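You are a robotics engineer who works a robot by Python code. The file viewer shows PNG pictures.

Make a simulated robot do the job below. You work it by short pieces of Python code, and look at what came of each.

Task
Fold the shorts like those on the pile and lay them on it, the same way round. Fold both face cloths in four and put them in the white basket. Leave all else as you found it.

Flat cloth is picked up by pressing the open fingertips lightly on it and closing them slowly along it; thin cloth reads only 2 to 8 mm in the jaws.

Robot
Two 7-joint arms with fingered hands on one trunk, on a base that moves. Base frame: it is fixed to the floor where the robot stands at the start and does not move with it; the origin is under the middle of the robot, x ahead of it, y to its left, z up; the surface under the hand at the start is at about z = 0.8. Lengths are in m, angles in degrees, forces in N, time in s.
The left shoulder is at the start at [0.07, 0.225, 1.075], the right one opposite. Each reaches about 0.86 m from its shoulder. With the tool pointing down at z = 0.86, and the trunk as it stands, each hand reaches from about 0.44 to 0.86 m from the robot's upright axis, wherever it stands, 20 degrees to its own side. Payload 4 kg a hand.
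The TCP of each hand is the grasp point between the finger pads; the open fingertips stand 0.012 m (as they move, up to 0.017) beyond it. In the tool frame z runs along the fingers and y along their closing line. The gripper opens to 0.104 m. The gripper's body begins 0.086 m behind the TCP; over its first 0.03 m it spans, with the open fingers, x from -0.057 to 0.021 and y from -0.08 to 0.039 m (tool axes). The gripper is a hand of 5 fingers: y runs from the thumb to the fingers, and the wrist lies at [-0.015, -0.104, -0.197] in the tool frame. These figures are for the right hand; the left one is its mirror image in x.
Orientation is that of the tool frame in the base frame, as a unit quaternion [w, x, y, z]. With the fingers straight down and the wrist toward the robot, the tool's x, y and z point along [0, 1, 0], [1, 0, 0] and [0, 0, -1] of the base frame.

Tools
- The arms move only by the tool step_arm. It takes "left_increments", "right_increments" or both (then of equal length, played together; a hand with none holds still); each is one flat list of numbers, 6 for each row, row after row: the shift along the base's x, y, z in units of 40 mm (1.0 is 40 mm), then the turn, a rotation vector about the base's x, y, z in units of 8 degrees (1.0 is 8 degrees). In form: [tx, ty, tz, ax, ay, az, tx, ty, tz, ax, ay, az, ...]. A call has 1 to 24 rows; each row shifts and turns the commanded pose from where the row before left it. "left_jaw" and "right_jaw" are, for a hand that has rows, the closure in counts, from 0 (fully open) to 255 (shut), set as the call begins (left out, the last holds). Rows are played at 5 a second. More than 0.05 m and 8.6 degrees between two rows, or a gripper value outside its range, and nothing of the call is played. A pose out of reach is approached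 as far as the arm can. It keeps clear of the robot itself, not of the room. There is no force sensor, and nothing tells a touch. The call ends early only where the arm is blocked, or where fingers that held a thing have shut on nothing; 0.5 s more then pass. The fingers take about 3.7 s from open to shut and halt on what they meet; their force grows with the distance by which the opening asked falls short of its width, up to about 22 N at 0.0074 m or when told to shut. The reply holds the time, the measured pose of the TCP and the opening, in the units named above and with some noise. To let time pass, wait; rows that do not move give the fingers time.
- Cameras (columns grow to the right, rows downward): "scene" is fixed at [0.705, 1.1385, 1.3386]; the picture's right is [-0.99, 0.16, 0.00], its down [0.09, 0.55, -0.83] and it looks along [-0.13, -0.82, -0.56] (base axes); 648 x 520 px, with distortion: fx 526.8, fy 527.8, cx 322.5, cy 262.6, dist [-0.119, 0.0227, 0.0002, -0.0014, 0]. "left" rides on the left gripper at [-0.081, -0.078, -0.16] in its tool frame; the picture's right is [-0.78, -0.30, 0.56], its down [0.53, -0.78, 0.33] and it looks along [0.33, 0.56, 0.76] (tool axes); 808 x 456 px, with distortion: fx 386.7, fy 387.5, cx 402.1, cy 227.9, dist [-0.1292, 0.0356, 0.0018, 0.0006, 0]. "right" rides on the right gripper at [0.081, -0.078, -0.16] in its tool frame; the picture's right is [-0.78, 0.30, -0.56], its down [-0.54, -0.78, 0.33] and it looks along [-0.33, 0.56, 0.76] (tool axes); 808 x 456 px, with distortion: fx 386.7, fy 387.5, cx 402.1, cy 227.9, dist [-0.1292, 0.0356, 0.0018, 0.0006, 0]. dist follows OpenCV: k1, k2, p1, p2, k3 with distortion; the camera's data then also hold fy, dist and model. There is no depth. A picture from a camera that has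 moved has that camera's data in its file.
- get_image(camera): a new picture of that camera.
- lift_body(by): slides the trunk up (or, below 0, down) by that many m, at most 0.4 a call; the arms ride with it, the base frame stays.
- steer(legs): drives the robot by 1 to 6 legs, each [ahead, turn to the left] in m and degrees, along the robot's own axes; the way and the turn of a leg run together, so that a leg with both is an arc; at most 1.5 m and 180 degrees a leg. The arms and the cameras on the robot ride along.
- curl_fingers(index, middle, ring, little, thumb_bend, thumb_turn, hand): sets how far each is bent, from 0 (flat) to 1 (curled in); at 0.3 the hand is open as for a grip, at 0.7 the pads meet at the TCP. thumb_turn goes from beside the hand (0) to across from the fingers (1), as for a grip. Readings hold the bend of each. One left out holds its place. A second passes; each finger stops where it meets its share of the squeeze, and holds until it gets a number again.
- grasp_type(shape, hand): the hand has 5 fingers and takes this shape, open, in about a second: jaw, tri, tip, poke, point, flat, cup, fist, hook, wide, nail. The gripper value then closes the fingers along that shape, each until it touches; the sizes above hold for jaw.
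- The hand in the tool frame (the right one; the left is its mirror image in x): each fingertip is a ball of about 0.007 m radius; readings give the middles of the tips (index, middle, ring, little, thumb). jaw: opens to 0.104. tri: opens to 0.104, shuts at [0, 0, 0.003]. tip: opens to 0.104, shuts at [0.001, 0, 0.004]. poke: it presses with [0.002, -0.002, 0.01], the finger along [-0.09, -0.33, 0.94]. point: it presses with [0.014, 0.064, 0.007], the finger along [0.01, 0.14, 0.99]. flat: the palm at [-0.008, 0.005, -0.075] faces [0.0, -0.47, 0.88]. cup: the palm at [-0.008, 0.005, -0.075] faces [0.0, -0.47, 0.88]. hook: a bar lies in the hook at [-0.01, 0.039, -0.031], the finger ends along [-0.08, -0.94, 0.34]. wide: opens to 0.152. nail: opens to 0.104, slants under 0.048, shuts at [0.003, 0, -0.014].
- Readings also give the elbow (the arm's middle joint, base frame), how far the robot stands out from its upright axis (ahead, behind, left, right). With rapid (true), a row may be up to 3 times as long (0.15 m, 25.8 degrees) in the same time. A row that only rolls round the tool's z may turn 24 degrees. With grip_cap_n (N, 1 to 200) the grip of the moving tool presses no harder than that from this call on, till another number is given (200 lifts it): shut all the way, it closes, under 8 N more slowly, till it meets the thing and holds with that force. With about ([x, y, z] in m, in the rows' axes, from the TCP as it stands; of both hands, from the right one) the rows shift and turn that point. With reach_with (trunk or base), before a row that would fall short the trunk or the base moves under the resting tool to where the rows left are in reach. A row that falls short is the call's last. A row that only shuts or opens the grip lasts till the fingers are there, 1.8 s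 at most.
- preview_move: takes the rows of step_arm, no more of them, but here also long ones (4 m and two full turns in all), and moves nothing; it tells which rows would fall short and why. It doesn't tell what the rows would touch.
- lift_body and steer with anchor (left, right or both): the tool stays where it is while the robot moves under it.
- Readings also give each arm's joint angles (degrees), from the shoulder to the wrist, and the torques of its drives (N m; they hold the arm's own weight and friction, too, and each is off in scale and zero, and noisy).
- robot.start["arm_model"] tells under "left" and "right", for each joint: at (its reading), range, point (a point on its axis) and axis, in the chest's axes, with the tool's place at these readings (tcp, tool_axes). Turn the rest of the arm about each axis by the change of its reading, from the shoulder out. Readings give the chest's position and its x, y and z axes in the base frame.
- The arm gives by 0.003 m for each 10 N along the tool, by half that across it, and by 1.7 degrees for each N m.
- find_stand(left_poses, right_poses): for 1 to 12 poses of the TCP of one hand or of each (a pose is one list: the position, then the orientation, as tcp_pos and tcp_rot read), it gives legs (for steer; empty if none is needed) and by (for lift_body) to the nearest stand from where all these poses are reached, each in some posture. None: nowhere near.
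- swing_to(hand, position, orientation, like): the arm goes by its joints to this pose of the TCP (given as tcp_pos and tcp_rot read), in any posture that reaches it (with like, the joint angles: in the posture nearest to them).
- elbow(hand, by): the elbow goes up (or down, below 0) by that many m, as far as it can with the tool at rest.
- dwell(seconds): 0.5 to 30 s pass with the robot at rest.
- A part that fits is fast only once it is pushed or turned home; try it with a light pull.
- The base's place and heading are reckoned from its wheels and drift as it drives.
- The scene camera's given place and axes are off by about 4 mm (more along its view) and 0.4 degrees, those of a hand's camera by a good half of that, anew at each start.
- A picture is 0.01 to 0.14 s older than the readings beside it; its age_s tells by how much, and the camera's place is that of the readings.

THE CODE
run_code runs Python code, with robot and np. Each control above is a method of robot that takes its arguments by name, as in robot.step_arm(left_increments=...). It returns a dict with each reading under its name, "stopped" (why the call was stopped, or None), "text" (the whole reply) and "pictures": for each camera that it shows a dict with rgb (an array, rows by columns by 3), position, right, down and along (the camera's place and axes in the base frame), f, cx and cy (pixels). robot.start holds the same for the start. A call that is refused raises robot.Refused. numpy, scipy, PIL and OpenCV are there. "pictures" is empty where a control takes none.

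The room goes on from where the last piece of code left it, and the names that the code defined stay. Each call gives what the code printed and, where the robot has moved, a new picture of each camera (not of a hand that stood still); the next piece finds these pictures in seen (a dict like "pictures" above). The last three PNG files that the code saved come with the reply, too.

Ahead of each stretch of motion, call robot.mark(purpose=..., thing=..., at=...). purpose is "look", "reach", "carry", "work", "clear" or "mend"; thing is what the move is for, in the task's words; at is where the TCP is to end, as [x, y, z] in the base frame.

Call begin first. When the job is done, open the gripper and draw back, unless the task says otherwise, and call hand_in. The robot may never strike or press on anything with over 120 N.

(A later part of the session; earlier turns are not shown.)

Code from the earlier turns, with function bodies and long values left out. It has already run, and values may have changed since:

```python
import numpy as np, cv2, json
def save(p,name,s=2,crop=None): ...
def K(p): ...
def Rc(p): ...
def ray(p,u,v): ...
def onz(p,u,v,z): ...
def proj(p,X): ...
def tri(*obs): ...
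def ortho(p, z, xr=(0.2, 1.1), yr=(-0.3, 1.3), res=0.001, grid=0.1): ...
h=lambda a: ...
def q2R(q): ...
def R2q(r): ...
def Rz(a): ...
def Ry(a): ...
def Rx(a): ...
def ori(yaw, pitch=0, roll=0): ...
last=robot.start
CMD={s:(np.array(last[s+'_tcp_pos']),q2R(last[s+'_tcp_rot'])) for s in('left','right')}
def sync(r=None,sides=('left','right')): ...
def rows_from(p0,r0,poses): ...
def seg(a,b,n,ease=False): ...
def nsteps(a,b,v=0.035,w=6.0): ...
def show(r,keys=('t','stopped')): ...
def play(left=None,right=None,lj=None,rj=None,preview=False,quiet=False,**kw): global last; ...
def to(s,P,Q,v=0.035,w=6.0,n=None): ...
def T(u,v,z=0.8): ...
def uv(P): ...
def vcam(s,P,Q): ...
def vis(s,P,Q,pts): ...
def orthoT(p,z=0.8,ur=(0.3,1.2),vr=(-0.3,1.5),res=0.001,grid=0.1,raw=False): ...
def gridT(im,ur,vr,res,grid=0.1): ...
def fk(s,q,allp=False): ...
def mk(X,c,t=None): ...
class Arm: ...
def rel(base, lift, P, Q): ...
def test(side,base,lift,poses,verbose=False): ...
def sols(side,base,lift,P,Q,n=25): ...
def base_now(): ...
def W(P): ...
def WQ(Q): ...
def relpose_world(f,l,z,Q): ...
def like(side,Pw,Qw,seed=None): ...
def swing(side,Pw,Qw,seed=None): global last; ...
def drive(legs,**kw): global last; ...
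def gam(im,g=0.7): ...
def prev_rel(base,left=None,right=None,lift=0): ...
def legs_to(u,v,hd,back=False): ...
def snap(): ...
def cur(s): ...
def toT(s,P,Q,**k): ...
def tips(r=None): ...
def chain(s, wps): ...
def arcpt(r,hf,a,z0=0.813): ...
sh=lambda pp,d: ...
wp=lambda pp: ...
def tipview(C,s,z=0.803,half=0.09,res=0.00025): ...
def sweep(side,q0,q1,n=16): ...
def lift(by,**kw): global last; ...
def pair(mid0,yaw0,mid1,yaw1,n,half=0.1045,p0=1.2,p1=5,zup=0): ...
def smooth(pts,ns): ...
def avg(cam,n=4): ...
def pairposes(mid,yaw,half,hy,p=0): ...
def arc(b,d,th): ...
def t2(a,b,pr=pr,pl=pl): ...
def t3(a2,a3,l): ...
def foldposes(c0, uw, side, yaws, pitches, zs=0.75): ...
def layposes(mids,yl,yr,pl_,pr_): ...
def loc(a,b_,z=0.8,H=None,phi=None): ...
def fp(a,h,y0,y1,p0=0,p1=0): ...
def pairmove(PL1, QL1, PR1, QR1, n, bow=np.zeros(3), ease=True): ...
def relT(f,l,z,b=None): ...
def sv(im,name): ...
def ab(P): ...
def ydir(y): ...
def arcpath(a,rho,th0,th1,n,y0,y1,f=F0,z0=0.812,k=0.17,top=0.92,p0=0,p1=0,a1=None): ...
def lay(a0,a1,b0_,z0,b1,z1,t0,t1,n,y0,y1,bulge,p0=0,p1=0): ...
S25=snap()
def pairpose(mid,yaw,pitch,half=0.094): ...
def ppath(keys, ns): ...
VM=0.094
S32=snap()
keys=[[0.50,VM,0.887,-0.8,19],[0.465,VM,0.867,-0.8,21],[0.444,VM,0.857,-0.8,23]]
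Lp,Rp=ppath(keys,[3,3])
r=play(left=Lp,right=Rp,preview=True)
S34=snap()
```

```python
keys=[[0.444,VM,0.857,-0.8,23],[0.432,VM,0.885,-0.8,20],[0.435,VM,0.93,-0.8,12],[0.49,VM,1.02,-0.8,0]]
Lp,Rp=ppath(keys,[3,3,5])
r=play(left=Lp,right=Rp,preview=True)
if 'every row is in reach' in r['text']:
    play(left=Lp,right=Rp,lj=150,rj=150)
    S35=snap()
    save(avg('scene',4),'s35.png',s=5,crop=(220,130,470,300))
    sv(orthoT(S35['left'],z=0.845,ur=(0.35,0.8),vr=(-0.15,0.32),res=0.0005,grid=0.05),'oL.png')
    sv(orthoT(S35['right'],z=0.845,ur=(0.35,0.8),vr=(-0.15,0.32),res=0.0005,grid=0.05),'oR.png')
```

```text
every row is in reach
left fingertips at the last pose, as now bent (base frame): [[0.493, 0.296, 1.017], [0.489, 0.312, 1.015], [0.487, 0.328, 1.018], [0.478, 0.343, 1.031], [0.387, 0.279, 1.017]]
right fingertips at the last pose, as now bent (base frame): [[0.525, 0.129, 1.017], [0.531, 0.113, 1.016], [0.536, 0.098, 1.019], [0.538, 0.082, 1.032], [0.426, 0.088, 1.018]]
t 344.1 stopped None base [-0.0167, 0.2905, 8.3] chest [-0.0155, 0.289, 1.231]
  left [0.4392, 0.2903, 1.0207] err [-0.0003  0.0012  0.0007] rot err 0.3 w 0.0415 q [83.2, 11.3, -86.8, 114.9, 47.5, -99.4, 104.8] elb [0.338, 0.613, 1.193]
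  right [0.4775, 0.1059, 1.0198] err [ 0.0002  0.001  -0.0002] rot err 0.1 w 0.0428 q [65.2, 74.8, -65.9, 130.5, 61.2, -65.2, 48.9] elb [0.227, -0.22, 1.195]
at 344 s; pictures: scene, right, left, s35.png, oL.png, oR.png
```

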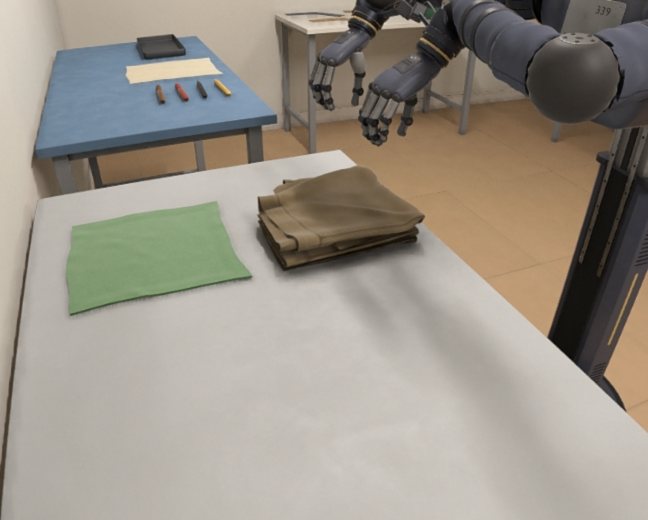

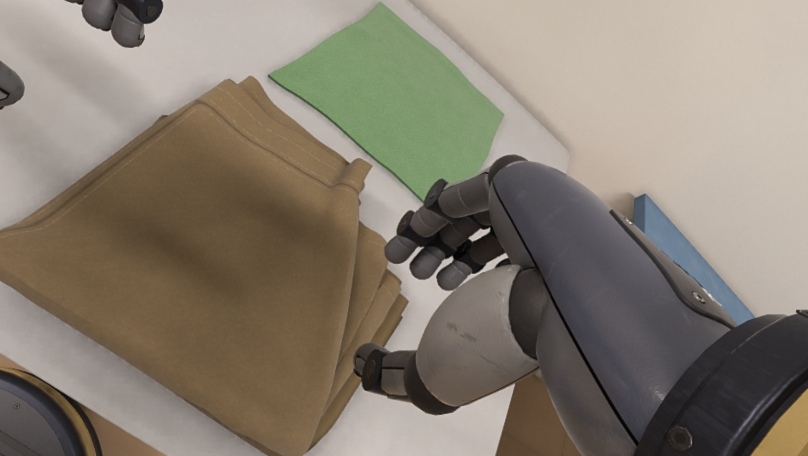

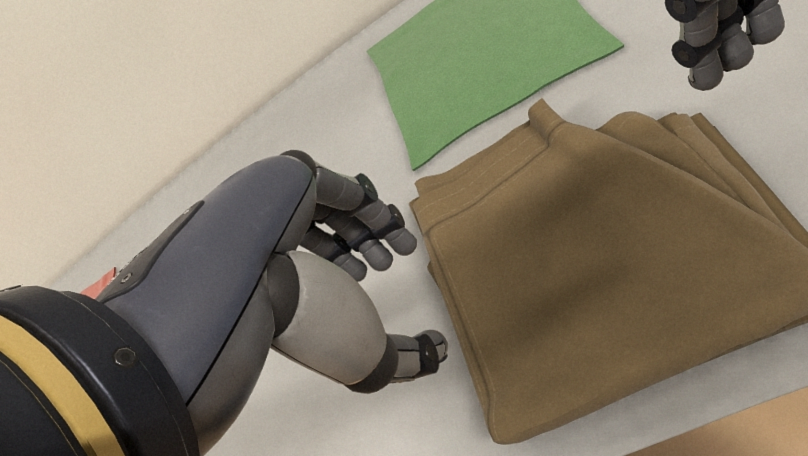

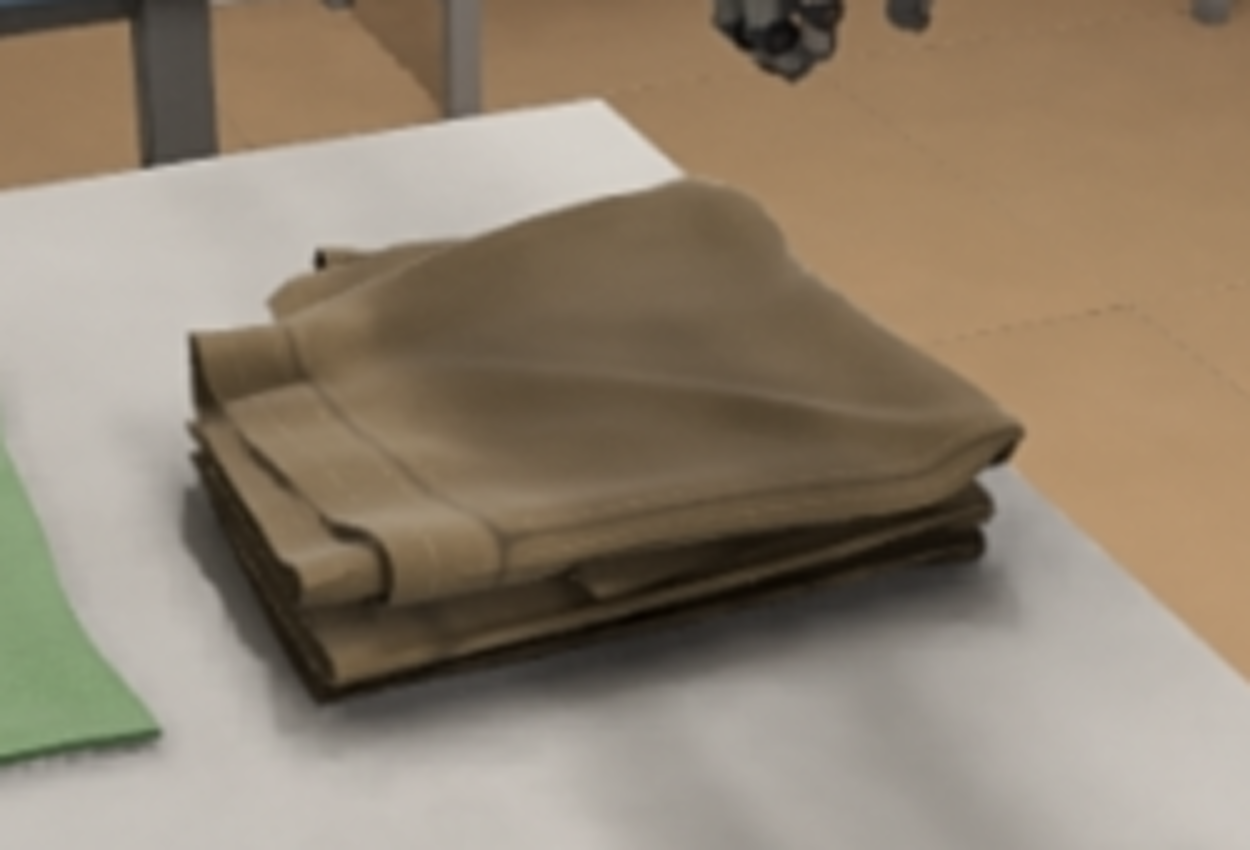

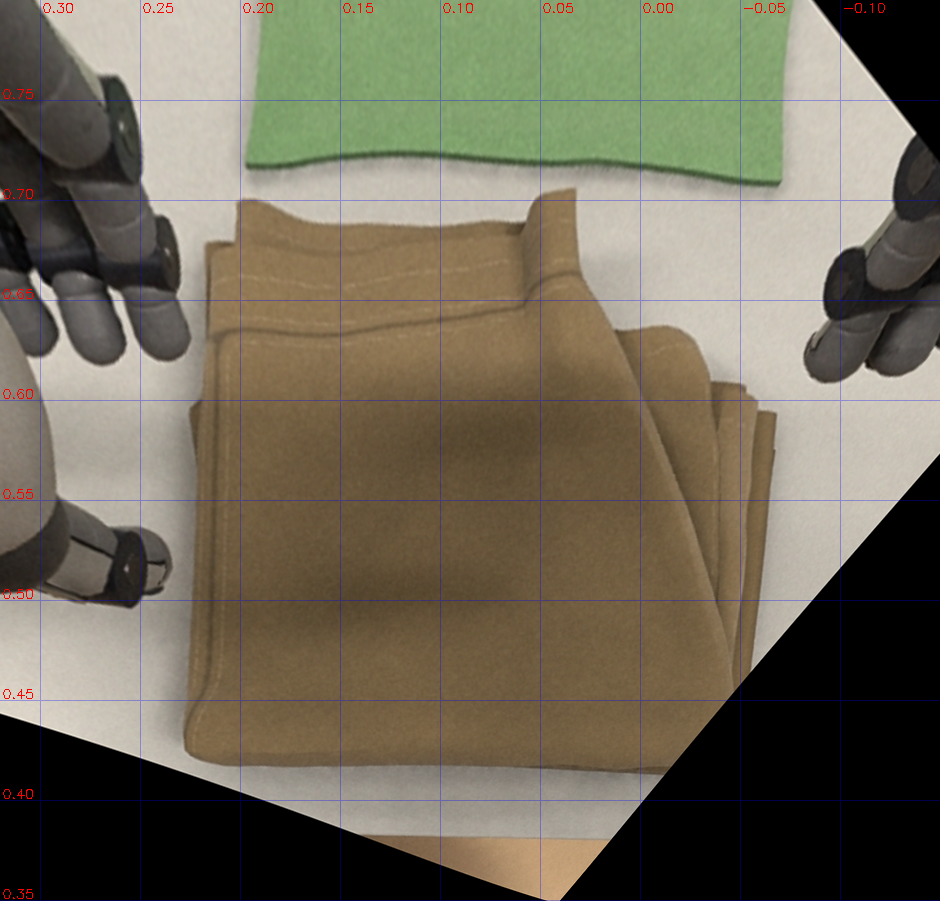

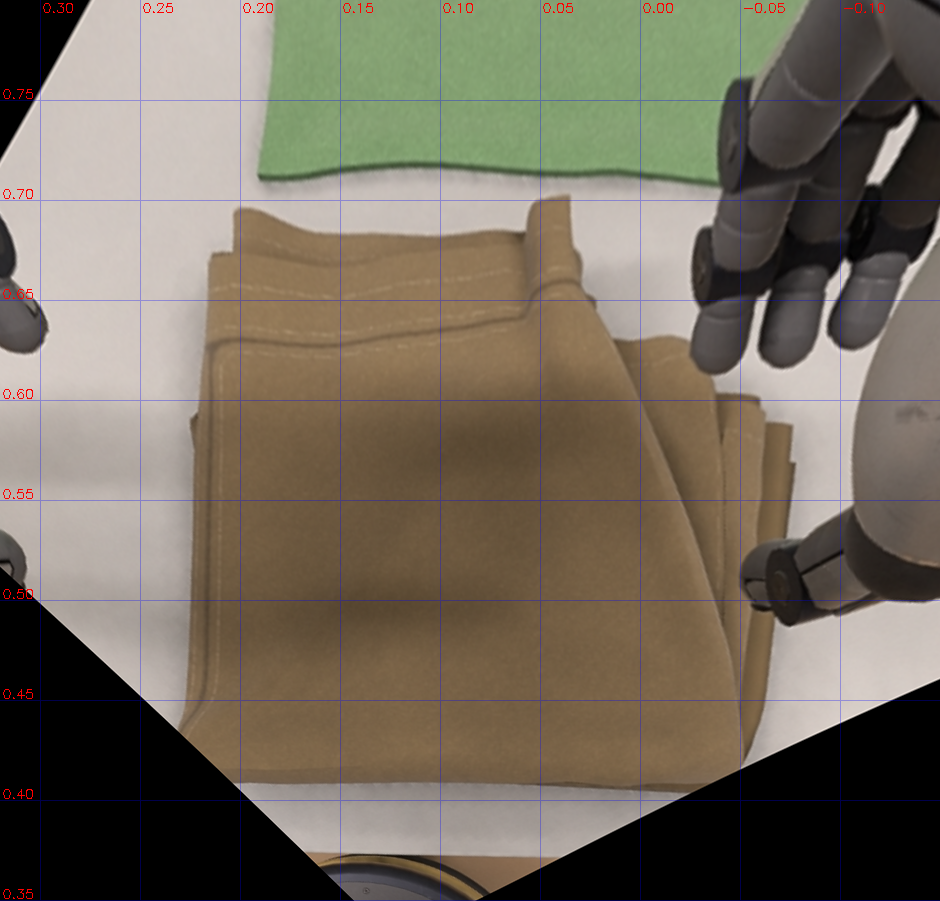

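```python
def t2h(l,r_):
    X,e=tri((S35['left'],*l),(S35['right'],*r_));return np.round(uv(X),3),e
print('corner top',t2h((543,99),(371,166)))
print('band seam at edge',t2h((563,121),(361,191)))
print('band seam base',t2h((549,146),(330,187)))
print('band top base',t2h((529,121),(349,163)))
print('T junction',t2h((428,232),(197,101)))
print('inner waist corner',t2h((415,183),(251,76)))
print('outer waist corner',t2h((410,203),(229,79)))
print('hem corner',t2h((690,114),(400,280)))
# outer edge: match by epipolar search
Le=[(600,130),(650,153),(700,180),(750,208),(790,231)]
Re=np.array([(359,200),(358,240),(354,280),(346,320),(337,360),(326,400),(313,440),(306,455)],float)
from scipy.interpolate import interp1d
fR=interp1d(np.arange(len(Re)),Re,axis=0)
for l in Le:
    best=min(((tri((S35['left'],*l),(S35['right'],*fR(t)))[1][0],t) for t in np.linspace(0,len(Re)-1,140)))
    print(l,t2h(l,fR(best[1])))
save(S35['left'],'l35.png',s=2.5,crop=(400,80,808,456));save(S35['right'],'r35.png',s=2.5,crop=(100,60,460,456))
```

```text
corner top (array([0.687, 0.037, 0.862]), [0.0012, 0.0012])
band seam at edge (array([0.673, 0.028, 0.833]), [0.0002, 0.0002])
band seam base (array([0.644, 0.058, 0.845]), [0.0018, 0.0018])
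band top base (array([0.689, 0.058, 0.841]), [0.0014, 0.0014])
T junction (array([0.611, 0.203, 0.873]), [0.0024, 0.0024])
inner waist corner (array([0.693, 0.2  , 0.849]), [0.0012, 0.0012])
outer waist corner (array([0.683, 0.218, 0.835]), [0.0016, 0.0016])
hem corner (array([ 0.586, -0.049,  0.869]), [0.0017, 0.0017])
(600, 130) (array([0.616, 0.018, 0.87 ]), [0.0, 0.0])
(650, 153) (array([ 0.58 , -0.008,  0.851]), [0.0002, 0.0002])
(700, 180) (array([ 0.538, -0.024,  0.847]), [0.0003, 0.0003])
(750, 208) (array([ 0.497, -0.035,  0.851]), [0.0001, 0.0001])
(790, 231) (array([ 0.468, -0.039,  0.86 ]), [0.0003, 0.0003])
at 344 s; pictures: l35.png, r35.png
```

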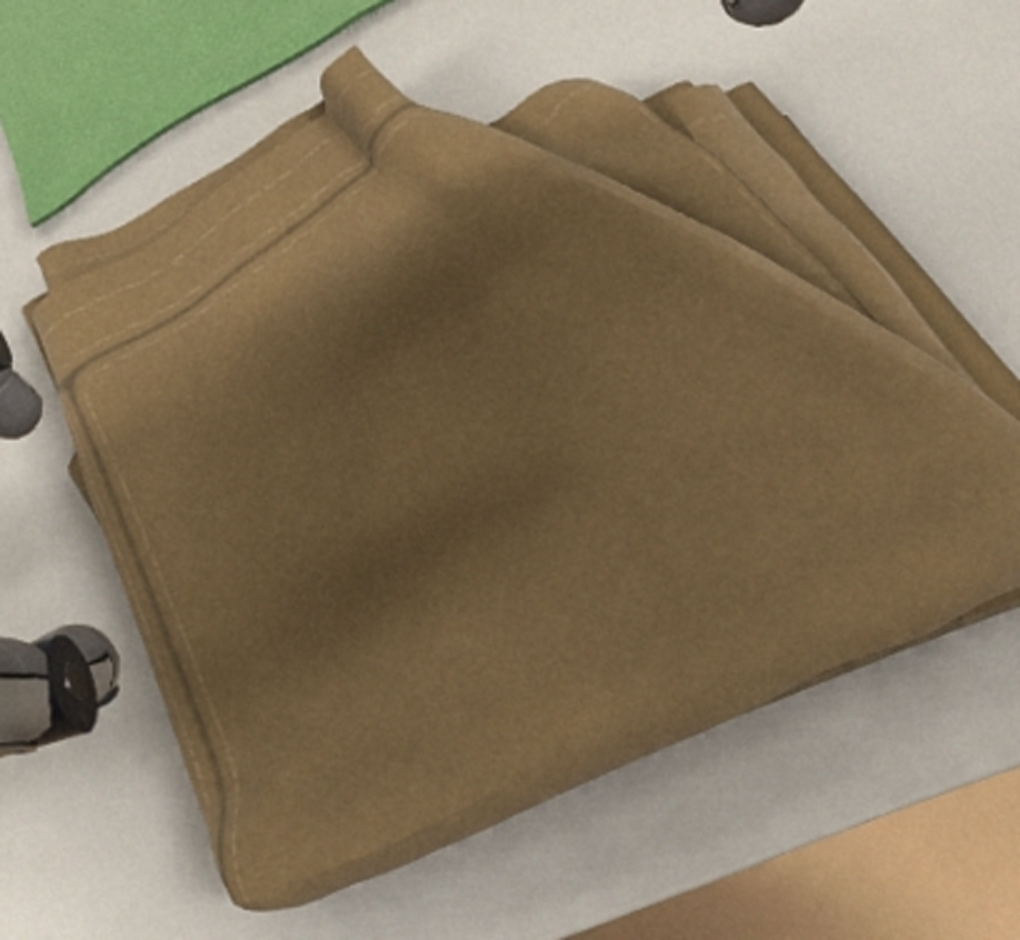

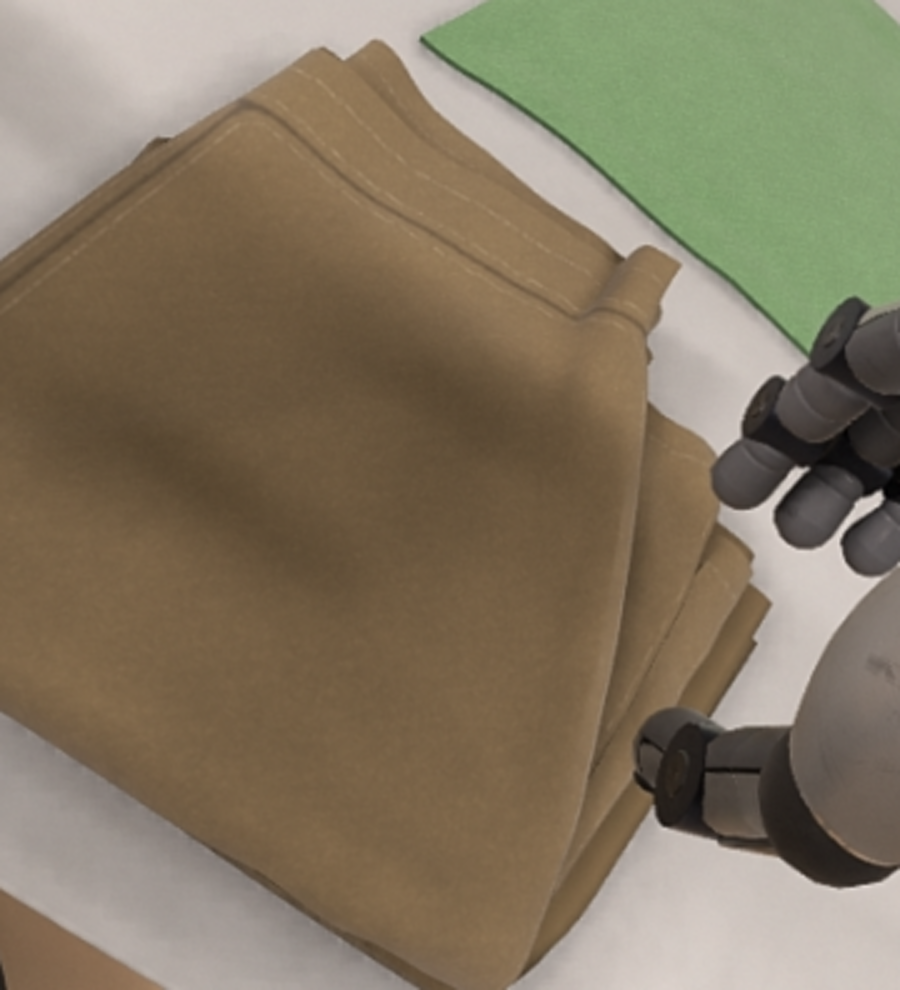

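```python
ps=S35['scene']
def zat(px,vtrue):
    zs=np.linspace(0.8,0.92,121);vs=[uv(onz(ps,*px,z))[1] for z in zs];z=np.interp(vtrue,vs,zs);return np.round(uv(onz(ps,*px,z)),3)
print('pile corner',zat((284,269),0.231),zat((417,240),0.233))
print('hump',zat((357.5,166),-0.02),zat((357.5,166),-0.04))
print('waist corner',zat((258.5,197),0.05))
print('fold left end',zat((424,216),0.235))
print('band at left',zat((298,239),0.215), 'edge mid',zat((330,173),-0.01))
```

```text
pile corner [0.716 0.231 0.812] [0.45  0.233 0.813]
hump [ 0.46  -0.02   0.863] [ 0.451 -0.04   0.853]
waist corner [0.708 0.05  0.866]
fold left end [0.442 0.235 0.864]
band at left [0.684 0.215 0.857] edge mid [ 0.531 -0.01   0.862]
at 344 s; pictures: none, as the robot has not moved
```

```python
for nm,p,pts in [('R',S35['right'],[(269,76),(380,2),(504,114)]),('L',S35['left'],[(414,169),(367,51),(623,45)]),('R25',S25['right'],[(371,12),(574,141)]),('L25',S25['left'],[(549,203),(460,82),(757,62)])]:
    for px in pts: print(nm,px,np.round(uv(onz(p,*px,0.803)),3))
b0=np.array(base_now())
gp=[(0.905,0.812),(0.905,1.0)]
for d,th in [(0.15,0),(0.18,0),(0.2,0),(0.2,-6),(0.22,-10),(0.25,0)]:
    b=arc(b0,d,th)
    for lf in (0.155,0.05):
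        A_=[((u,0.148,z),ori(0,0,-4)) for u,z in gp];B_=[((u,-0.052,z),ori(0,0,4)) for u,z in gp]
        C_=[];D_=[]
        for s_,z in [(0.0,0.98),(-0.09,0.89),(-0.17,0.825)]:
            m=np.array([0.84,0.50,z])+s_*ydir(15);a,c_=pairpose(m,15,10,0.1);C_.append(a);D_.append(c_)
        E_=[((0.72,0.467,z),ori(-75,0)) for z in (0.815,1.0)]
        print(d,th,lf,b.round(3),test('left',b,lf,A_),test('right',b,lf,B_),test('left',b,lf,C_),test('right',b,lf,D_),test('left',b,lf,E_))
```

```text
R (269, 76) [0.75  0.205 0.803]
R (380, 2) [1.052 0.19  0.803]
R (504, 114) [ 1.047 -0.111  0.803]
L (414, 169) [0.754 0.204 0.803]
L (367, 51) [1.055 0.19  0.803]
L (623, 45) [ 0.745 -0.094  0.803]
R25 (371, 12) [0.75  0.206 0.803]
R25 (574, 141) [ 1.047 -0.114  0.803]
L25 (549, 203) [0.754 0.203 0.803]
L25 (460, 82) [1.052 0.192 0.803]
L25 (757, 62) [ 0.745 -0.095  0.803]
0.15 0 0.155 [ 0.196  0.277 -4.1  ] -1247.5 42.3 18.5 18.1 41.9
0.15 0 0.05 [ 0.196  0.277 -4.1  ] 13.2 45.7 5.6 18.5 39.0
0.18 0 0.155 [ 0.226  0.274 -4.1  ] 12.2 53.7 14.4 20.9 35.1
0.18 0 0.05 [ 0.226  0.274 -4.1  ] 19.0 44.8 0.8 21.3 36.3
0.2 0 0.155 [ 0.246  0.273 -4.1  ] 16.5 53.0 12.0 22.4 30.7
0.2 0 0.05 [ 0.246  0.273 -4.1  ] 21.8 44.2 -21.2 22.7 31.9
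0.2 -6 0.155 [  0.244   0.263 -10.1  ] 28.5 51.2 10.5 11.8 27.2
0.2 -6 0.05 [  0.244   0.263 -10.1  ] 33.2 44.7 -41.3 12.1 28.5
0.22 -10 0.155 [  0.263   0.253 -14.1  ] 32.3 47.3 8.4 6.1 21.7
0.22 -10 0.05 [  0.263   0.253 -14.1  ] 31.5 44.6 -72.6 6.4 23.0
0.25 0 0.155 [ 0.295  0.269 -4.1  ] 22.9 50.7 6.8 24.8 20.4
0.25 0 0.05 [ 0.295  0.269 -4.1  ] 26.7 42.8 -94.6 25.1 21.7
at 344 s; pictures: none, as the robot has not moved
```

```python
robot.mark(purpose='reach',thing='green face cloth (middle line)',at=[float(x) for x in T(0.899,-0.053,0.813)])
drive([[0.195,-3]])
def pp2(mid,yaw,pitch,half=0.101,roll=4,toe=0):
    d=Rz(yaw).apply([0,half,0]);m=np.array(mid,float)
    return (m+d,ori(yaw-toe,pitch,-roll)),(m-d,ori(yaw+toe,pitch,roll))
(PL,QL),(PR,QR)=pp2((0.902,0.047,0.85),-2,0.7)
Lp=chain('left',[(PL+[-0.05,0,0.08],QL,5),(PL,QL,4)]);Rp=chain('right',[(PR+[-0.05,0,0.08],QR,5),(PR,QR,4)])
r=play(left=Lp,right=Rp,preview=True)
if 'every row is in reach' in r['text']:
    play(left=Lp,right=Rp,lj=90,rj=90)
    S36=snap()
    sv(orthoT(S36['left'],z=0.803,ur=(0.7,1.12),vr=(-0.15,0.27),res=0.0005,grid=0.05),'oL.png')
    sv(orthoT(S36['right'],z=0.803,ur=(0.7,1.12),vr=(-0.15,0.27),res=0.0005,grid=0.05),'oR.png')
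```

```text
t 346.3 stopped None base [0.1806, 0.3137, 5.1] chest [0.1809, 0.311, 1.231]
  left [0.6356, 0.2872, 1.0208] err [0. 0. 0.] rot err 0.0 w 0.0415 q [83.1, 11.4, -86.8, 114.9, 47.3, -99.3, 104.8] elb [0.552, 0.615, 1.193]
  right [0.6629, 0.101, 1.0203] err [0. 0. 0.] rot err 0.0 w 0.0428 q [65.2, 74.8, -65.8, 130.6, 61.2, -65.2, 48.9] elb [0.395, -0.211, 1.195]
 base T [ 0.2437  0.2676 -7.3   ]
every row is in reach
left fingertips at the last pose, as now bent (base frame): [[0.882, 0.338, 0.846], [0.88, 0.355, 0.845], [0.877, 0.371, 0.847], [0.875, 0.387, 0.859], [0.824, 0.333, 0.846]]
right fingertips at the last pose, as now bent (base frame): [[0.916, 0.151, 0.847], [0.92, 0.135, 0.846], [0.923, 0.119, 0.848], [0.927, 0.103, 0.859], [0.861, 0.135, 0.847]]
t 348.6 stopped None base [0.1806, 0.3137, 5.1] chest [0.1812, 0.3112, 1.2308]
  left [0.8524, 0.339, 0.8493] err [-0.0002  0.0001 -0.0007] rot err 0.2 w 0.067 q [71.3, 4.2, -94.0, 58.8, 39.6, -59.0, 78.2] elb [0.543, 0.573, 1.123]
  right [0.8889, 0.1404, 0.8499] err [-0.0002  0.0001 -0.0001] rot err 0.2 w 0.0673 q [60.8, 36.7, -72.8, 68.7, 51.9, -45.9, 34.2] elb [0.529, -0.067, 1.101]
at 349 s; pictures: scene, right, left, oL.png, oR.png
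```

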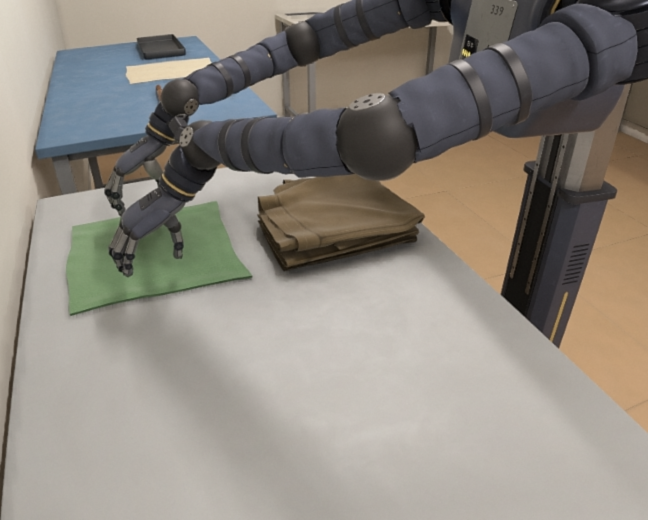

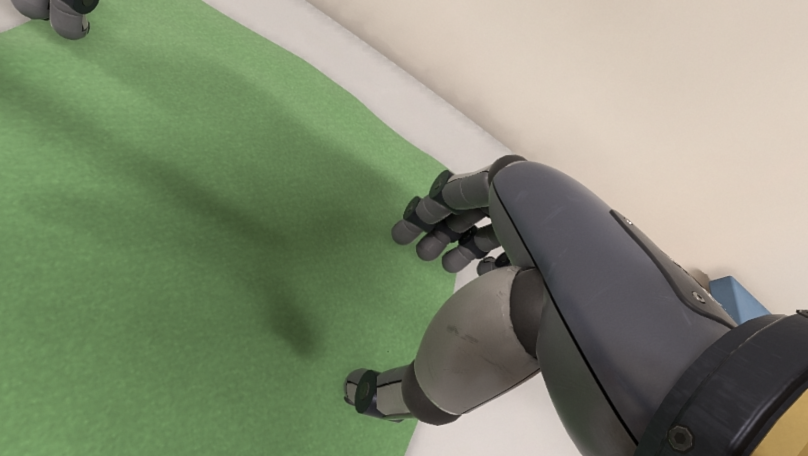

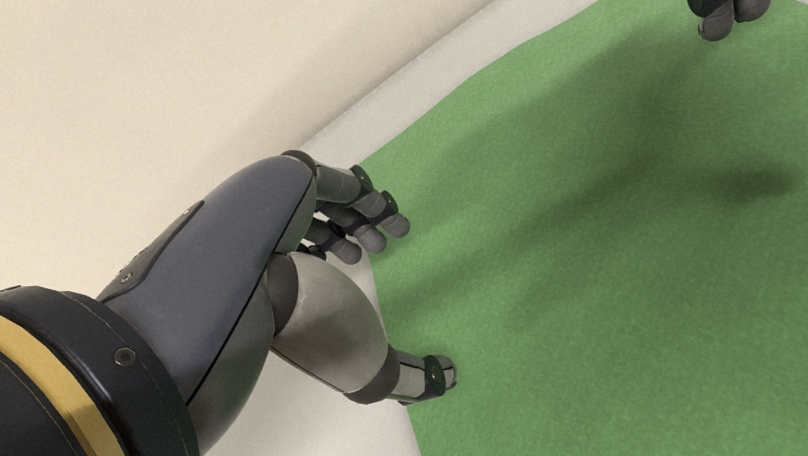

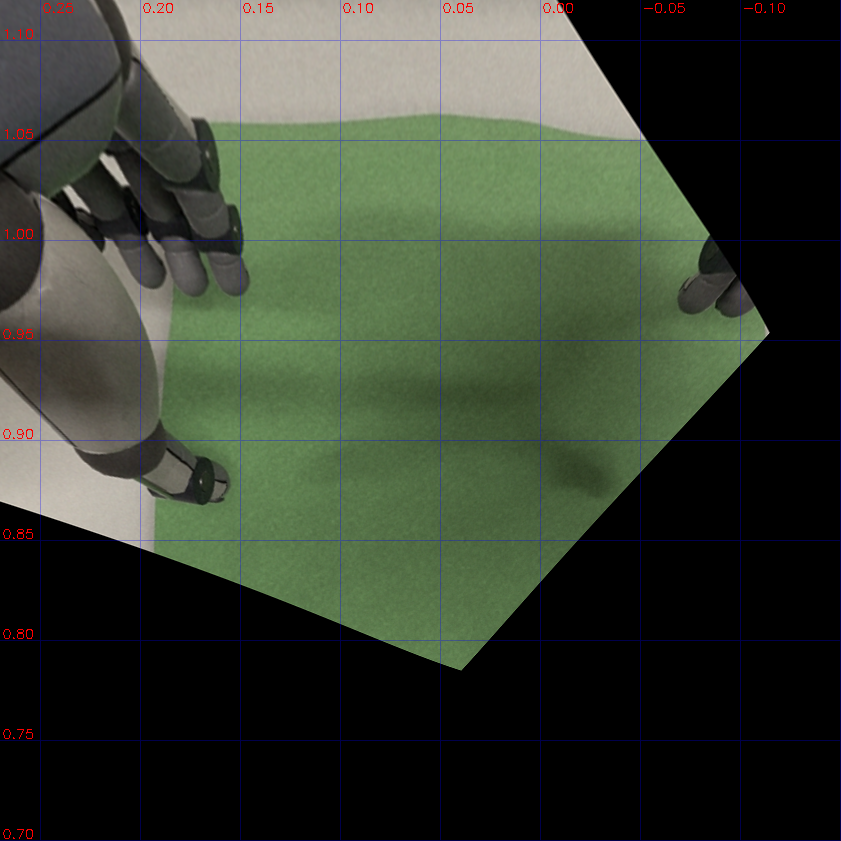

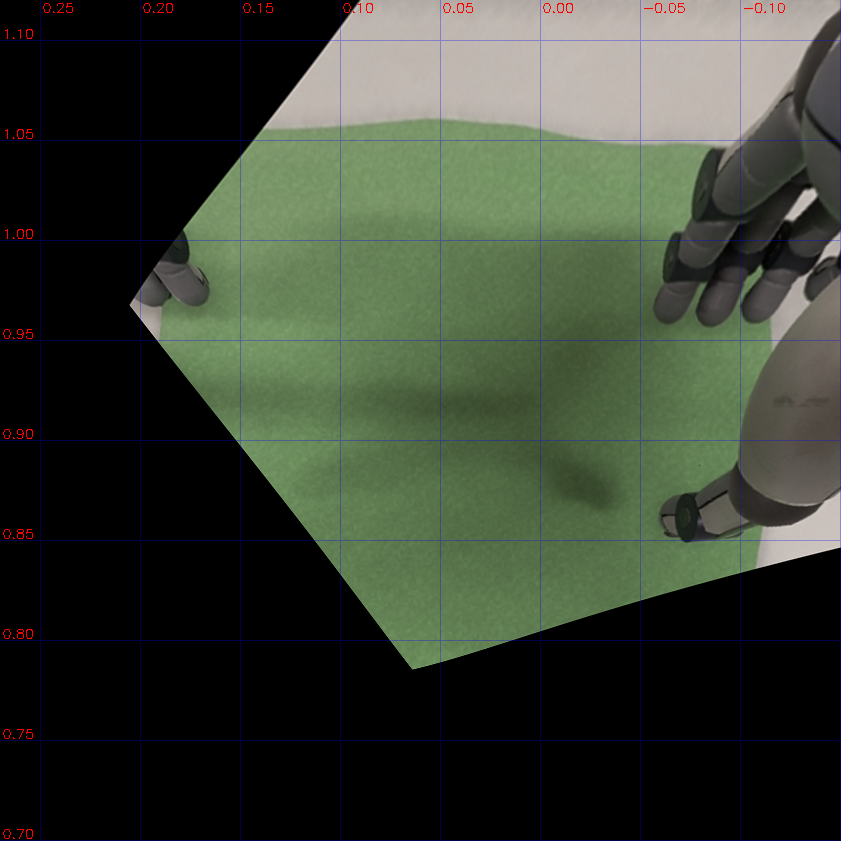

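```python
GM=np.array([0.904,0.040,0.811])
(PL,QL),(PR,QR)=pp2(GM,-1.8,0.7)
play(left=chain('left',[(PL+[0,0,0.012],QL,3),(PL,QL,3)]),right=chain('right',[(PR+[0,0,0.012],QR,3),(PR,QR,3)]))
eL=last['left_tcp_pos'][2]-0.811;eR=last['right_tcp_pos'][2]-0.811
print(eL,eR)
if min(eL,eR)>0.0012:
    robot.mark(purpose='work',thing='green face cloth (first fold)',at=[float(x) for x in T(*PR)])
    play(left=[CMD['left']]*13,right=[CMD['right']]*13,lj=255,rj=255)
    print(last['left_fingertips'],last['right_fingertips'])
S37=snap()
save(S37['scene'],'s37.png',s=4,crop=(30,130,290,340))
```

```text
t 350.3 stopped None base [0.1806, 0.3137, 5.1] chest [0.1801, 0.3114, 1.231]
  left [0.8561, 0.3325, 0.8133] err [0.0004 0.     0.0023] rot err 0.3 w 0.067 q [67.6, 0.1, -94.3, 50.4, 37.3, -54.6, 77.9] elb [0.537, 0.548, 1.104]
  right [0.8942, 0.1343, 0.8145] err [0.0013 0.0004 0.0035] rot err 0.3 w 0.0677 q [58.3, 34.0, -72.7, 61.7, 52.9, -40.7, 29.9] elb [0.529, -0.054, 1.087]
0.0022999999999999687 0.0034999999999999476
t 356.0 stopped None base [0.1806, 0.3137, 5.1] chest [0.1798, 0.3114, 1.2308]
  left [0.8554, 0.3318, 0.814] err [-0.0003 -0.0007  0.003 ] rot err 0.1 w 0.0 q [67.6, 0.1, -94.2, 50.6, 37.4, -54.7, 77.9] elb [0.537, 0.549, 1.104]
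  right [0.8942, 0.1352, 0.8164] err [0.0013 0.0013 0.0054] rot err 0.4 w 0.0 q [58.4, 34.1, -72.6, 62.0, 52.9, -40.7, 30.1] elb [0.529, -0.054, 1.087]
[[-0.0067, 0.0017, 0.0043], [0.0091, 0.0014, 0.0034], [0.0288, 0.0, 0.0004], [0.044, 0.0022, -0.0123], [-0.0012, -0.0157, 0.0047]] [[0.0068, 0.0044, 0.0051], [-0.0092, 0.0045, 0.0058], [-0.0278, 0.0003, 0.0003], [-0.043, 0.0022, -0.0123], [0.003, -0.0142, 0.0029]]
at 356 s; pictures: scene, right, left, s37.png
```

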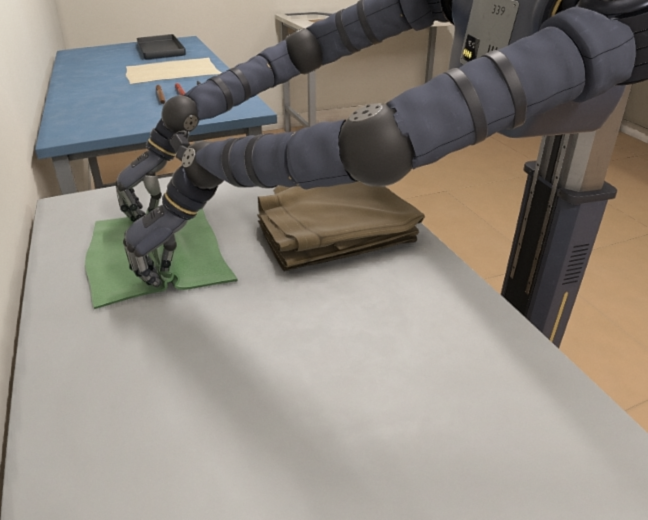

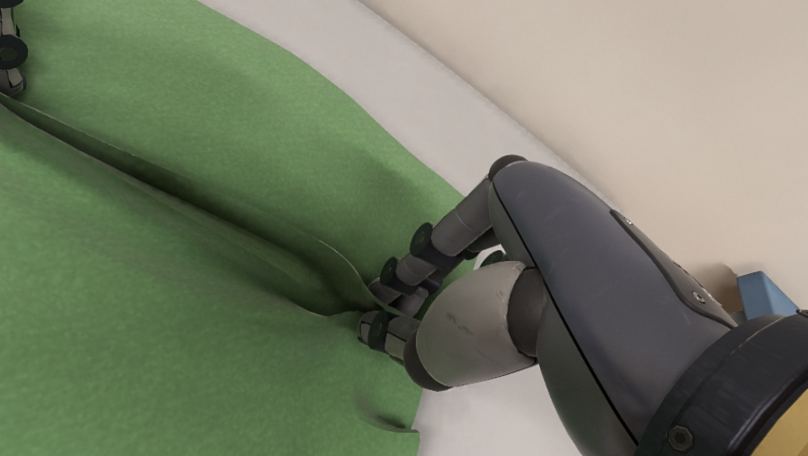

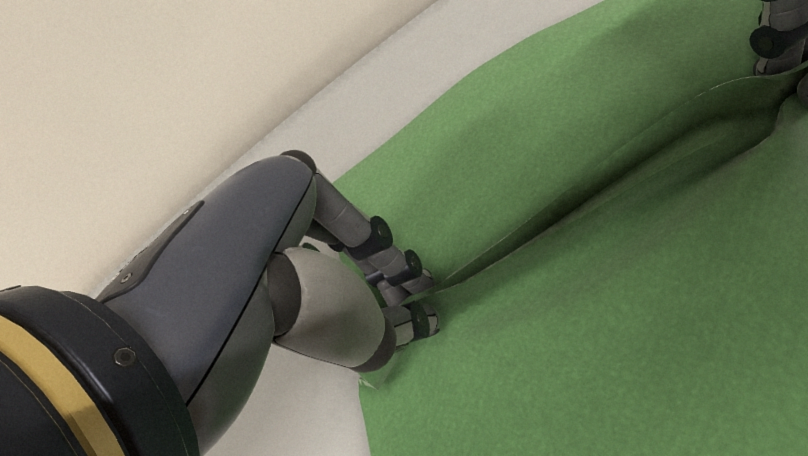

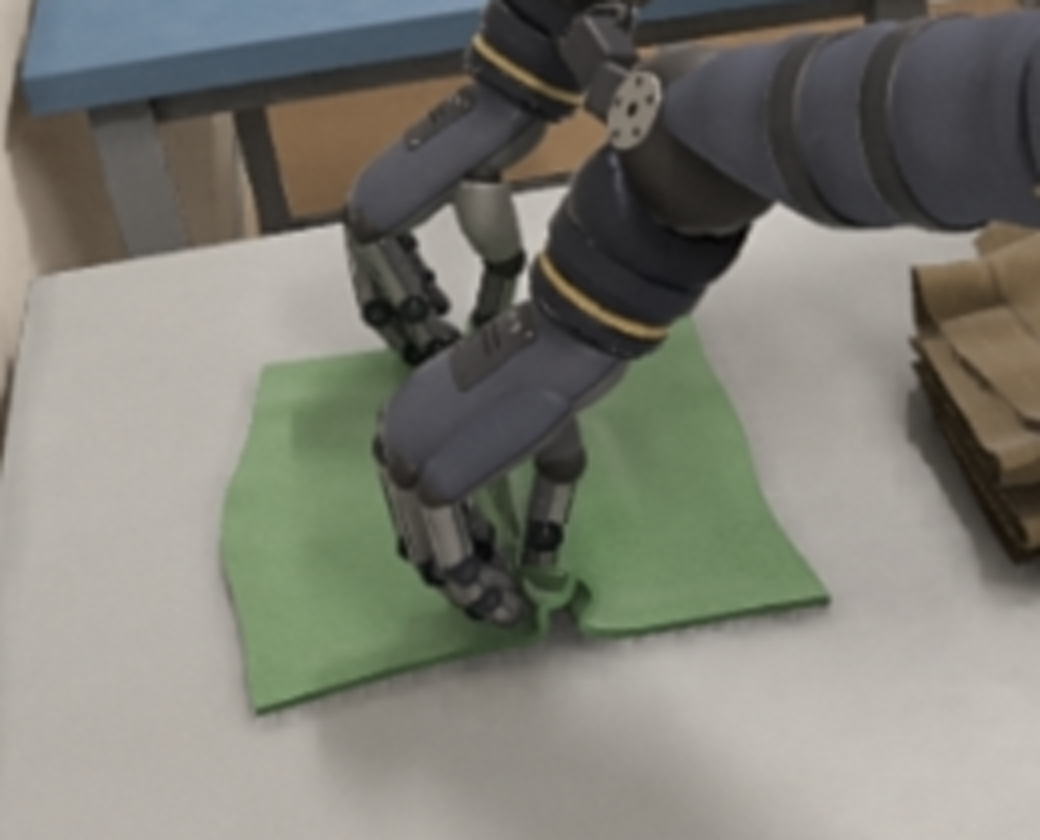

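```python
play(left=chain('left',[(PL+[0,0,0.012],QL,3),(PL+[0,0,0.06],QL,4)]),right=chain('right',[(PR+[0,0,0.012],QR,3),(PR+[0,0,0.06],QR,4)]))
print(last['left_fingertips'],last['right_fingertips'])
S38=snap()
save(S38['scene'],'s38.png',s=4,crop=(30,130,290,340))
```

```text
t 357.8 stopped None base [0.1806, 0.3137, 5.1] chest [0.1815, 0.3112, 1.2306]
  left [0.8553, 0.3322, 0.8708] err [-0.0004 -0.0003 -0.0002] rot err 0.2 w 0.0 q [73.1, 3.6, -93.0, 59.4, 40.9, -61.5, 77.9] elb [0.547, 0.569, 1.134]
  right [0.8936, 0.1345, 0.871] err [0.0007 0.0006 0.    ] rot err 0.2 w 0.0 q [62.8, 37.8, -72.4, 69.5, 54.4, -47.5, 32.1] elb [0.531, -0.072, 1.111]
[[-0.0067, 0.0017, 0.0043], [0.0091, 0.0014, 0.0034], [0.0288, 0.0, 0.0004], [0.044, 0.0022, -0.0123], [-0.0024, -0.0149, 0.0043]] [[0.0068, 0.0044, 0.0051], [-0.0093, 0.005, 0.0051], [-0.0278, 0.0003, 0.0003], [-0.043, 0.0022, -0.0123], [0.0046, -0.0134, 0.0034]]
at 358 s; pictures: scene, right, left, s38.png
```

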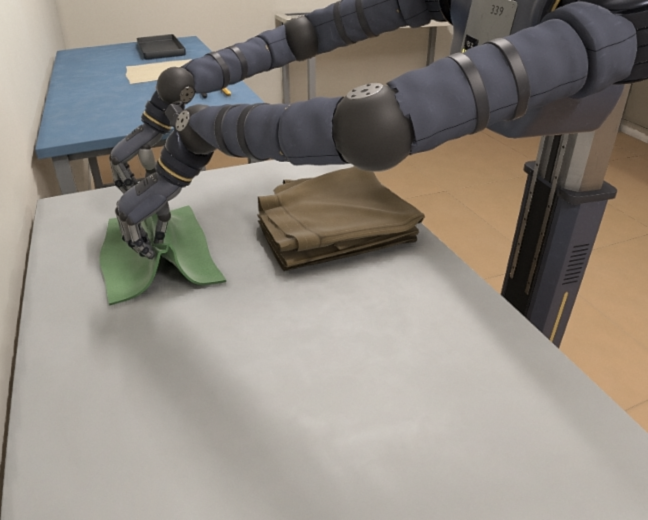

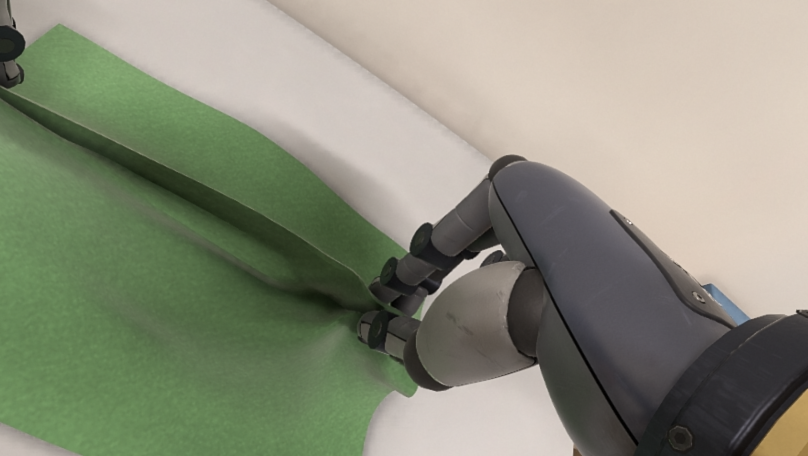

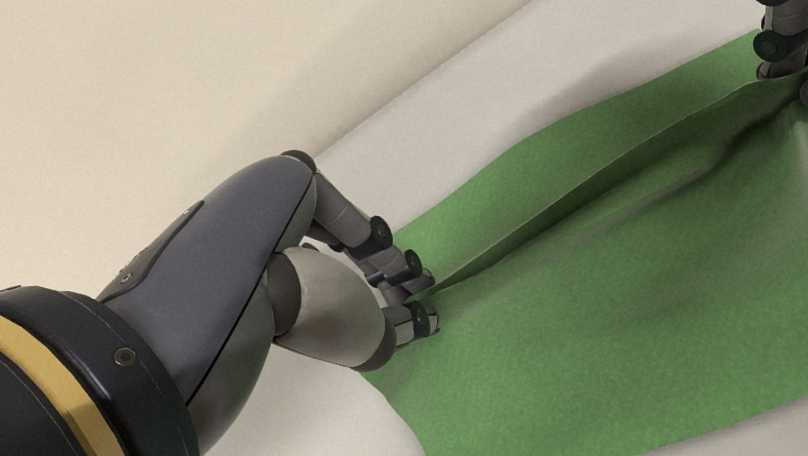

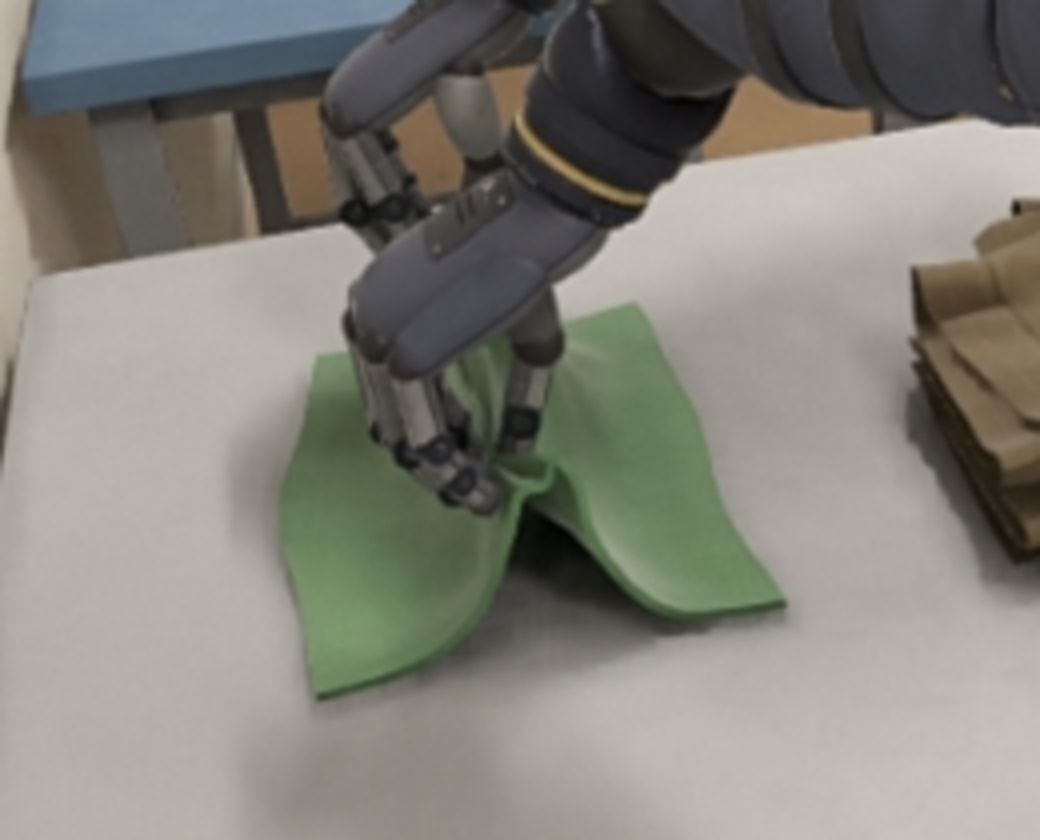

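```python
def ppath2(keys,ns,half=0.101):
    rows=smooth(keys,ns);A_=[];B_=[]
    for u,v,z,y,p in rows:
        a,b_=pp2((u,v,z),y,p,half);A_.append((W(a[0]),WQ(a[1])));B_.append((W(b_[0]),WQ(b_[1])))
    return A_,B_
robot.mark(purpose='carry',thing='green face cloth (lay it down halved)',at=[float(x) for x in T(0.74,0.36,0.825)])
keys=[[0.904,0.04,0.871,-1.8,0.7],[0.902,0.045,0.97,-1.5,2],[0.895,0.14,1.005,2,4],[0.885,0.33,1.005,9,6],[0.88,0.48,0.995,15,8]]
Lp,Rp=ppath2(keys,[5,4,6,6])
r=play(left=Lp,right=Rp,preview=True)
if 'every row is in reach' in r['text']:
    play(left=Lp,right=Rp)
    print(last['left_fingertips'],last['right_fingertips'])
    S39=snap()
    save(S39['scene'],'s39.png',s=3,crop=(30,180,330,480))
```

```text
every row is in reach
left fingertips at the last pose, as now bent (base frame): [[0.716, 0.742, 0.991], [0.708, 0.755, 0.99], [0.697, 0.772, 0.993], [0.69, 0.786, 1.005], [0.698, 0.739, 0.989]]
right fingertips at the last pose, as now bent (base frame): [[0.804, 0.576, 0.991], [0.812, 0.563, 0.99], [0.816, 0.543, 0.993], [0.824, 0.529, 1.004], [0.789, 0.565, 0.99]]
t 363.8 stopped None base [0.1806, 0.3137, 5.1] chest [0.1818, 0.3114, 1.2305]
  left [0.7106, 0.7475, 0.9945] err [ 0.0007  0.0001 -0.0005] rot err 0.2 w 0.0 q [80.9, 74.2, -89.6, 111.5, 42.8, -61.4, 74.6] elb [0.312, 0.862, 1.213]
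  right [0.8026, 0.5678, 0.9948] err [-0.0003 -0.0003 -0.0002] rot err 0.2 w 0.0 q [80.0, -9.6, -84.8, 56.9, 45.9, -56.9, 54.4] elb [0.581, 0.195, 1.177]
[[-0.0067, 0.0017, 0.0043], [0.0078, 0.0022, 0.0049], [0.0288, 0.0, 0.0004], [0.044, 0.0022, -0.0123], [-0.0008, -0.0153, 0.0043]] [[0.0068, 0.0044, 0.0051], [-0.0086, 0.004, 0.0045], [-0.0278, 0.0003, 0.0003], [-0.043, 0.0022, -0.0123], [0.0051, -0.0131, 0.0033]]
at 364 s; pictures: scene, right, left, s39.png
```

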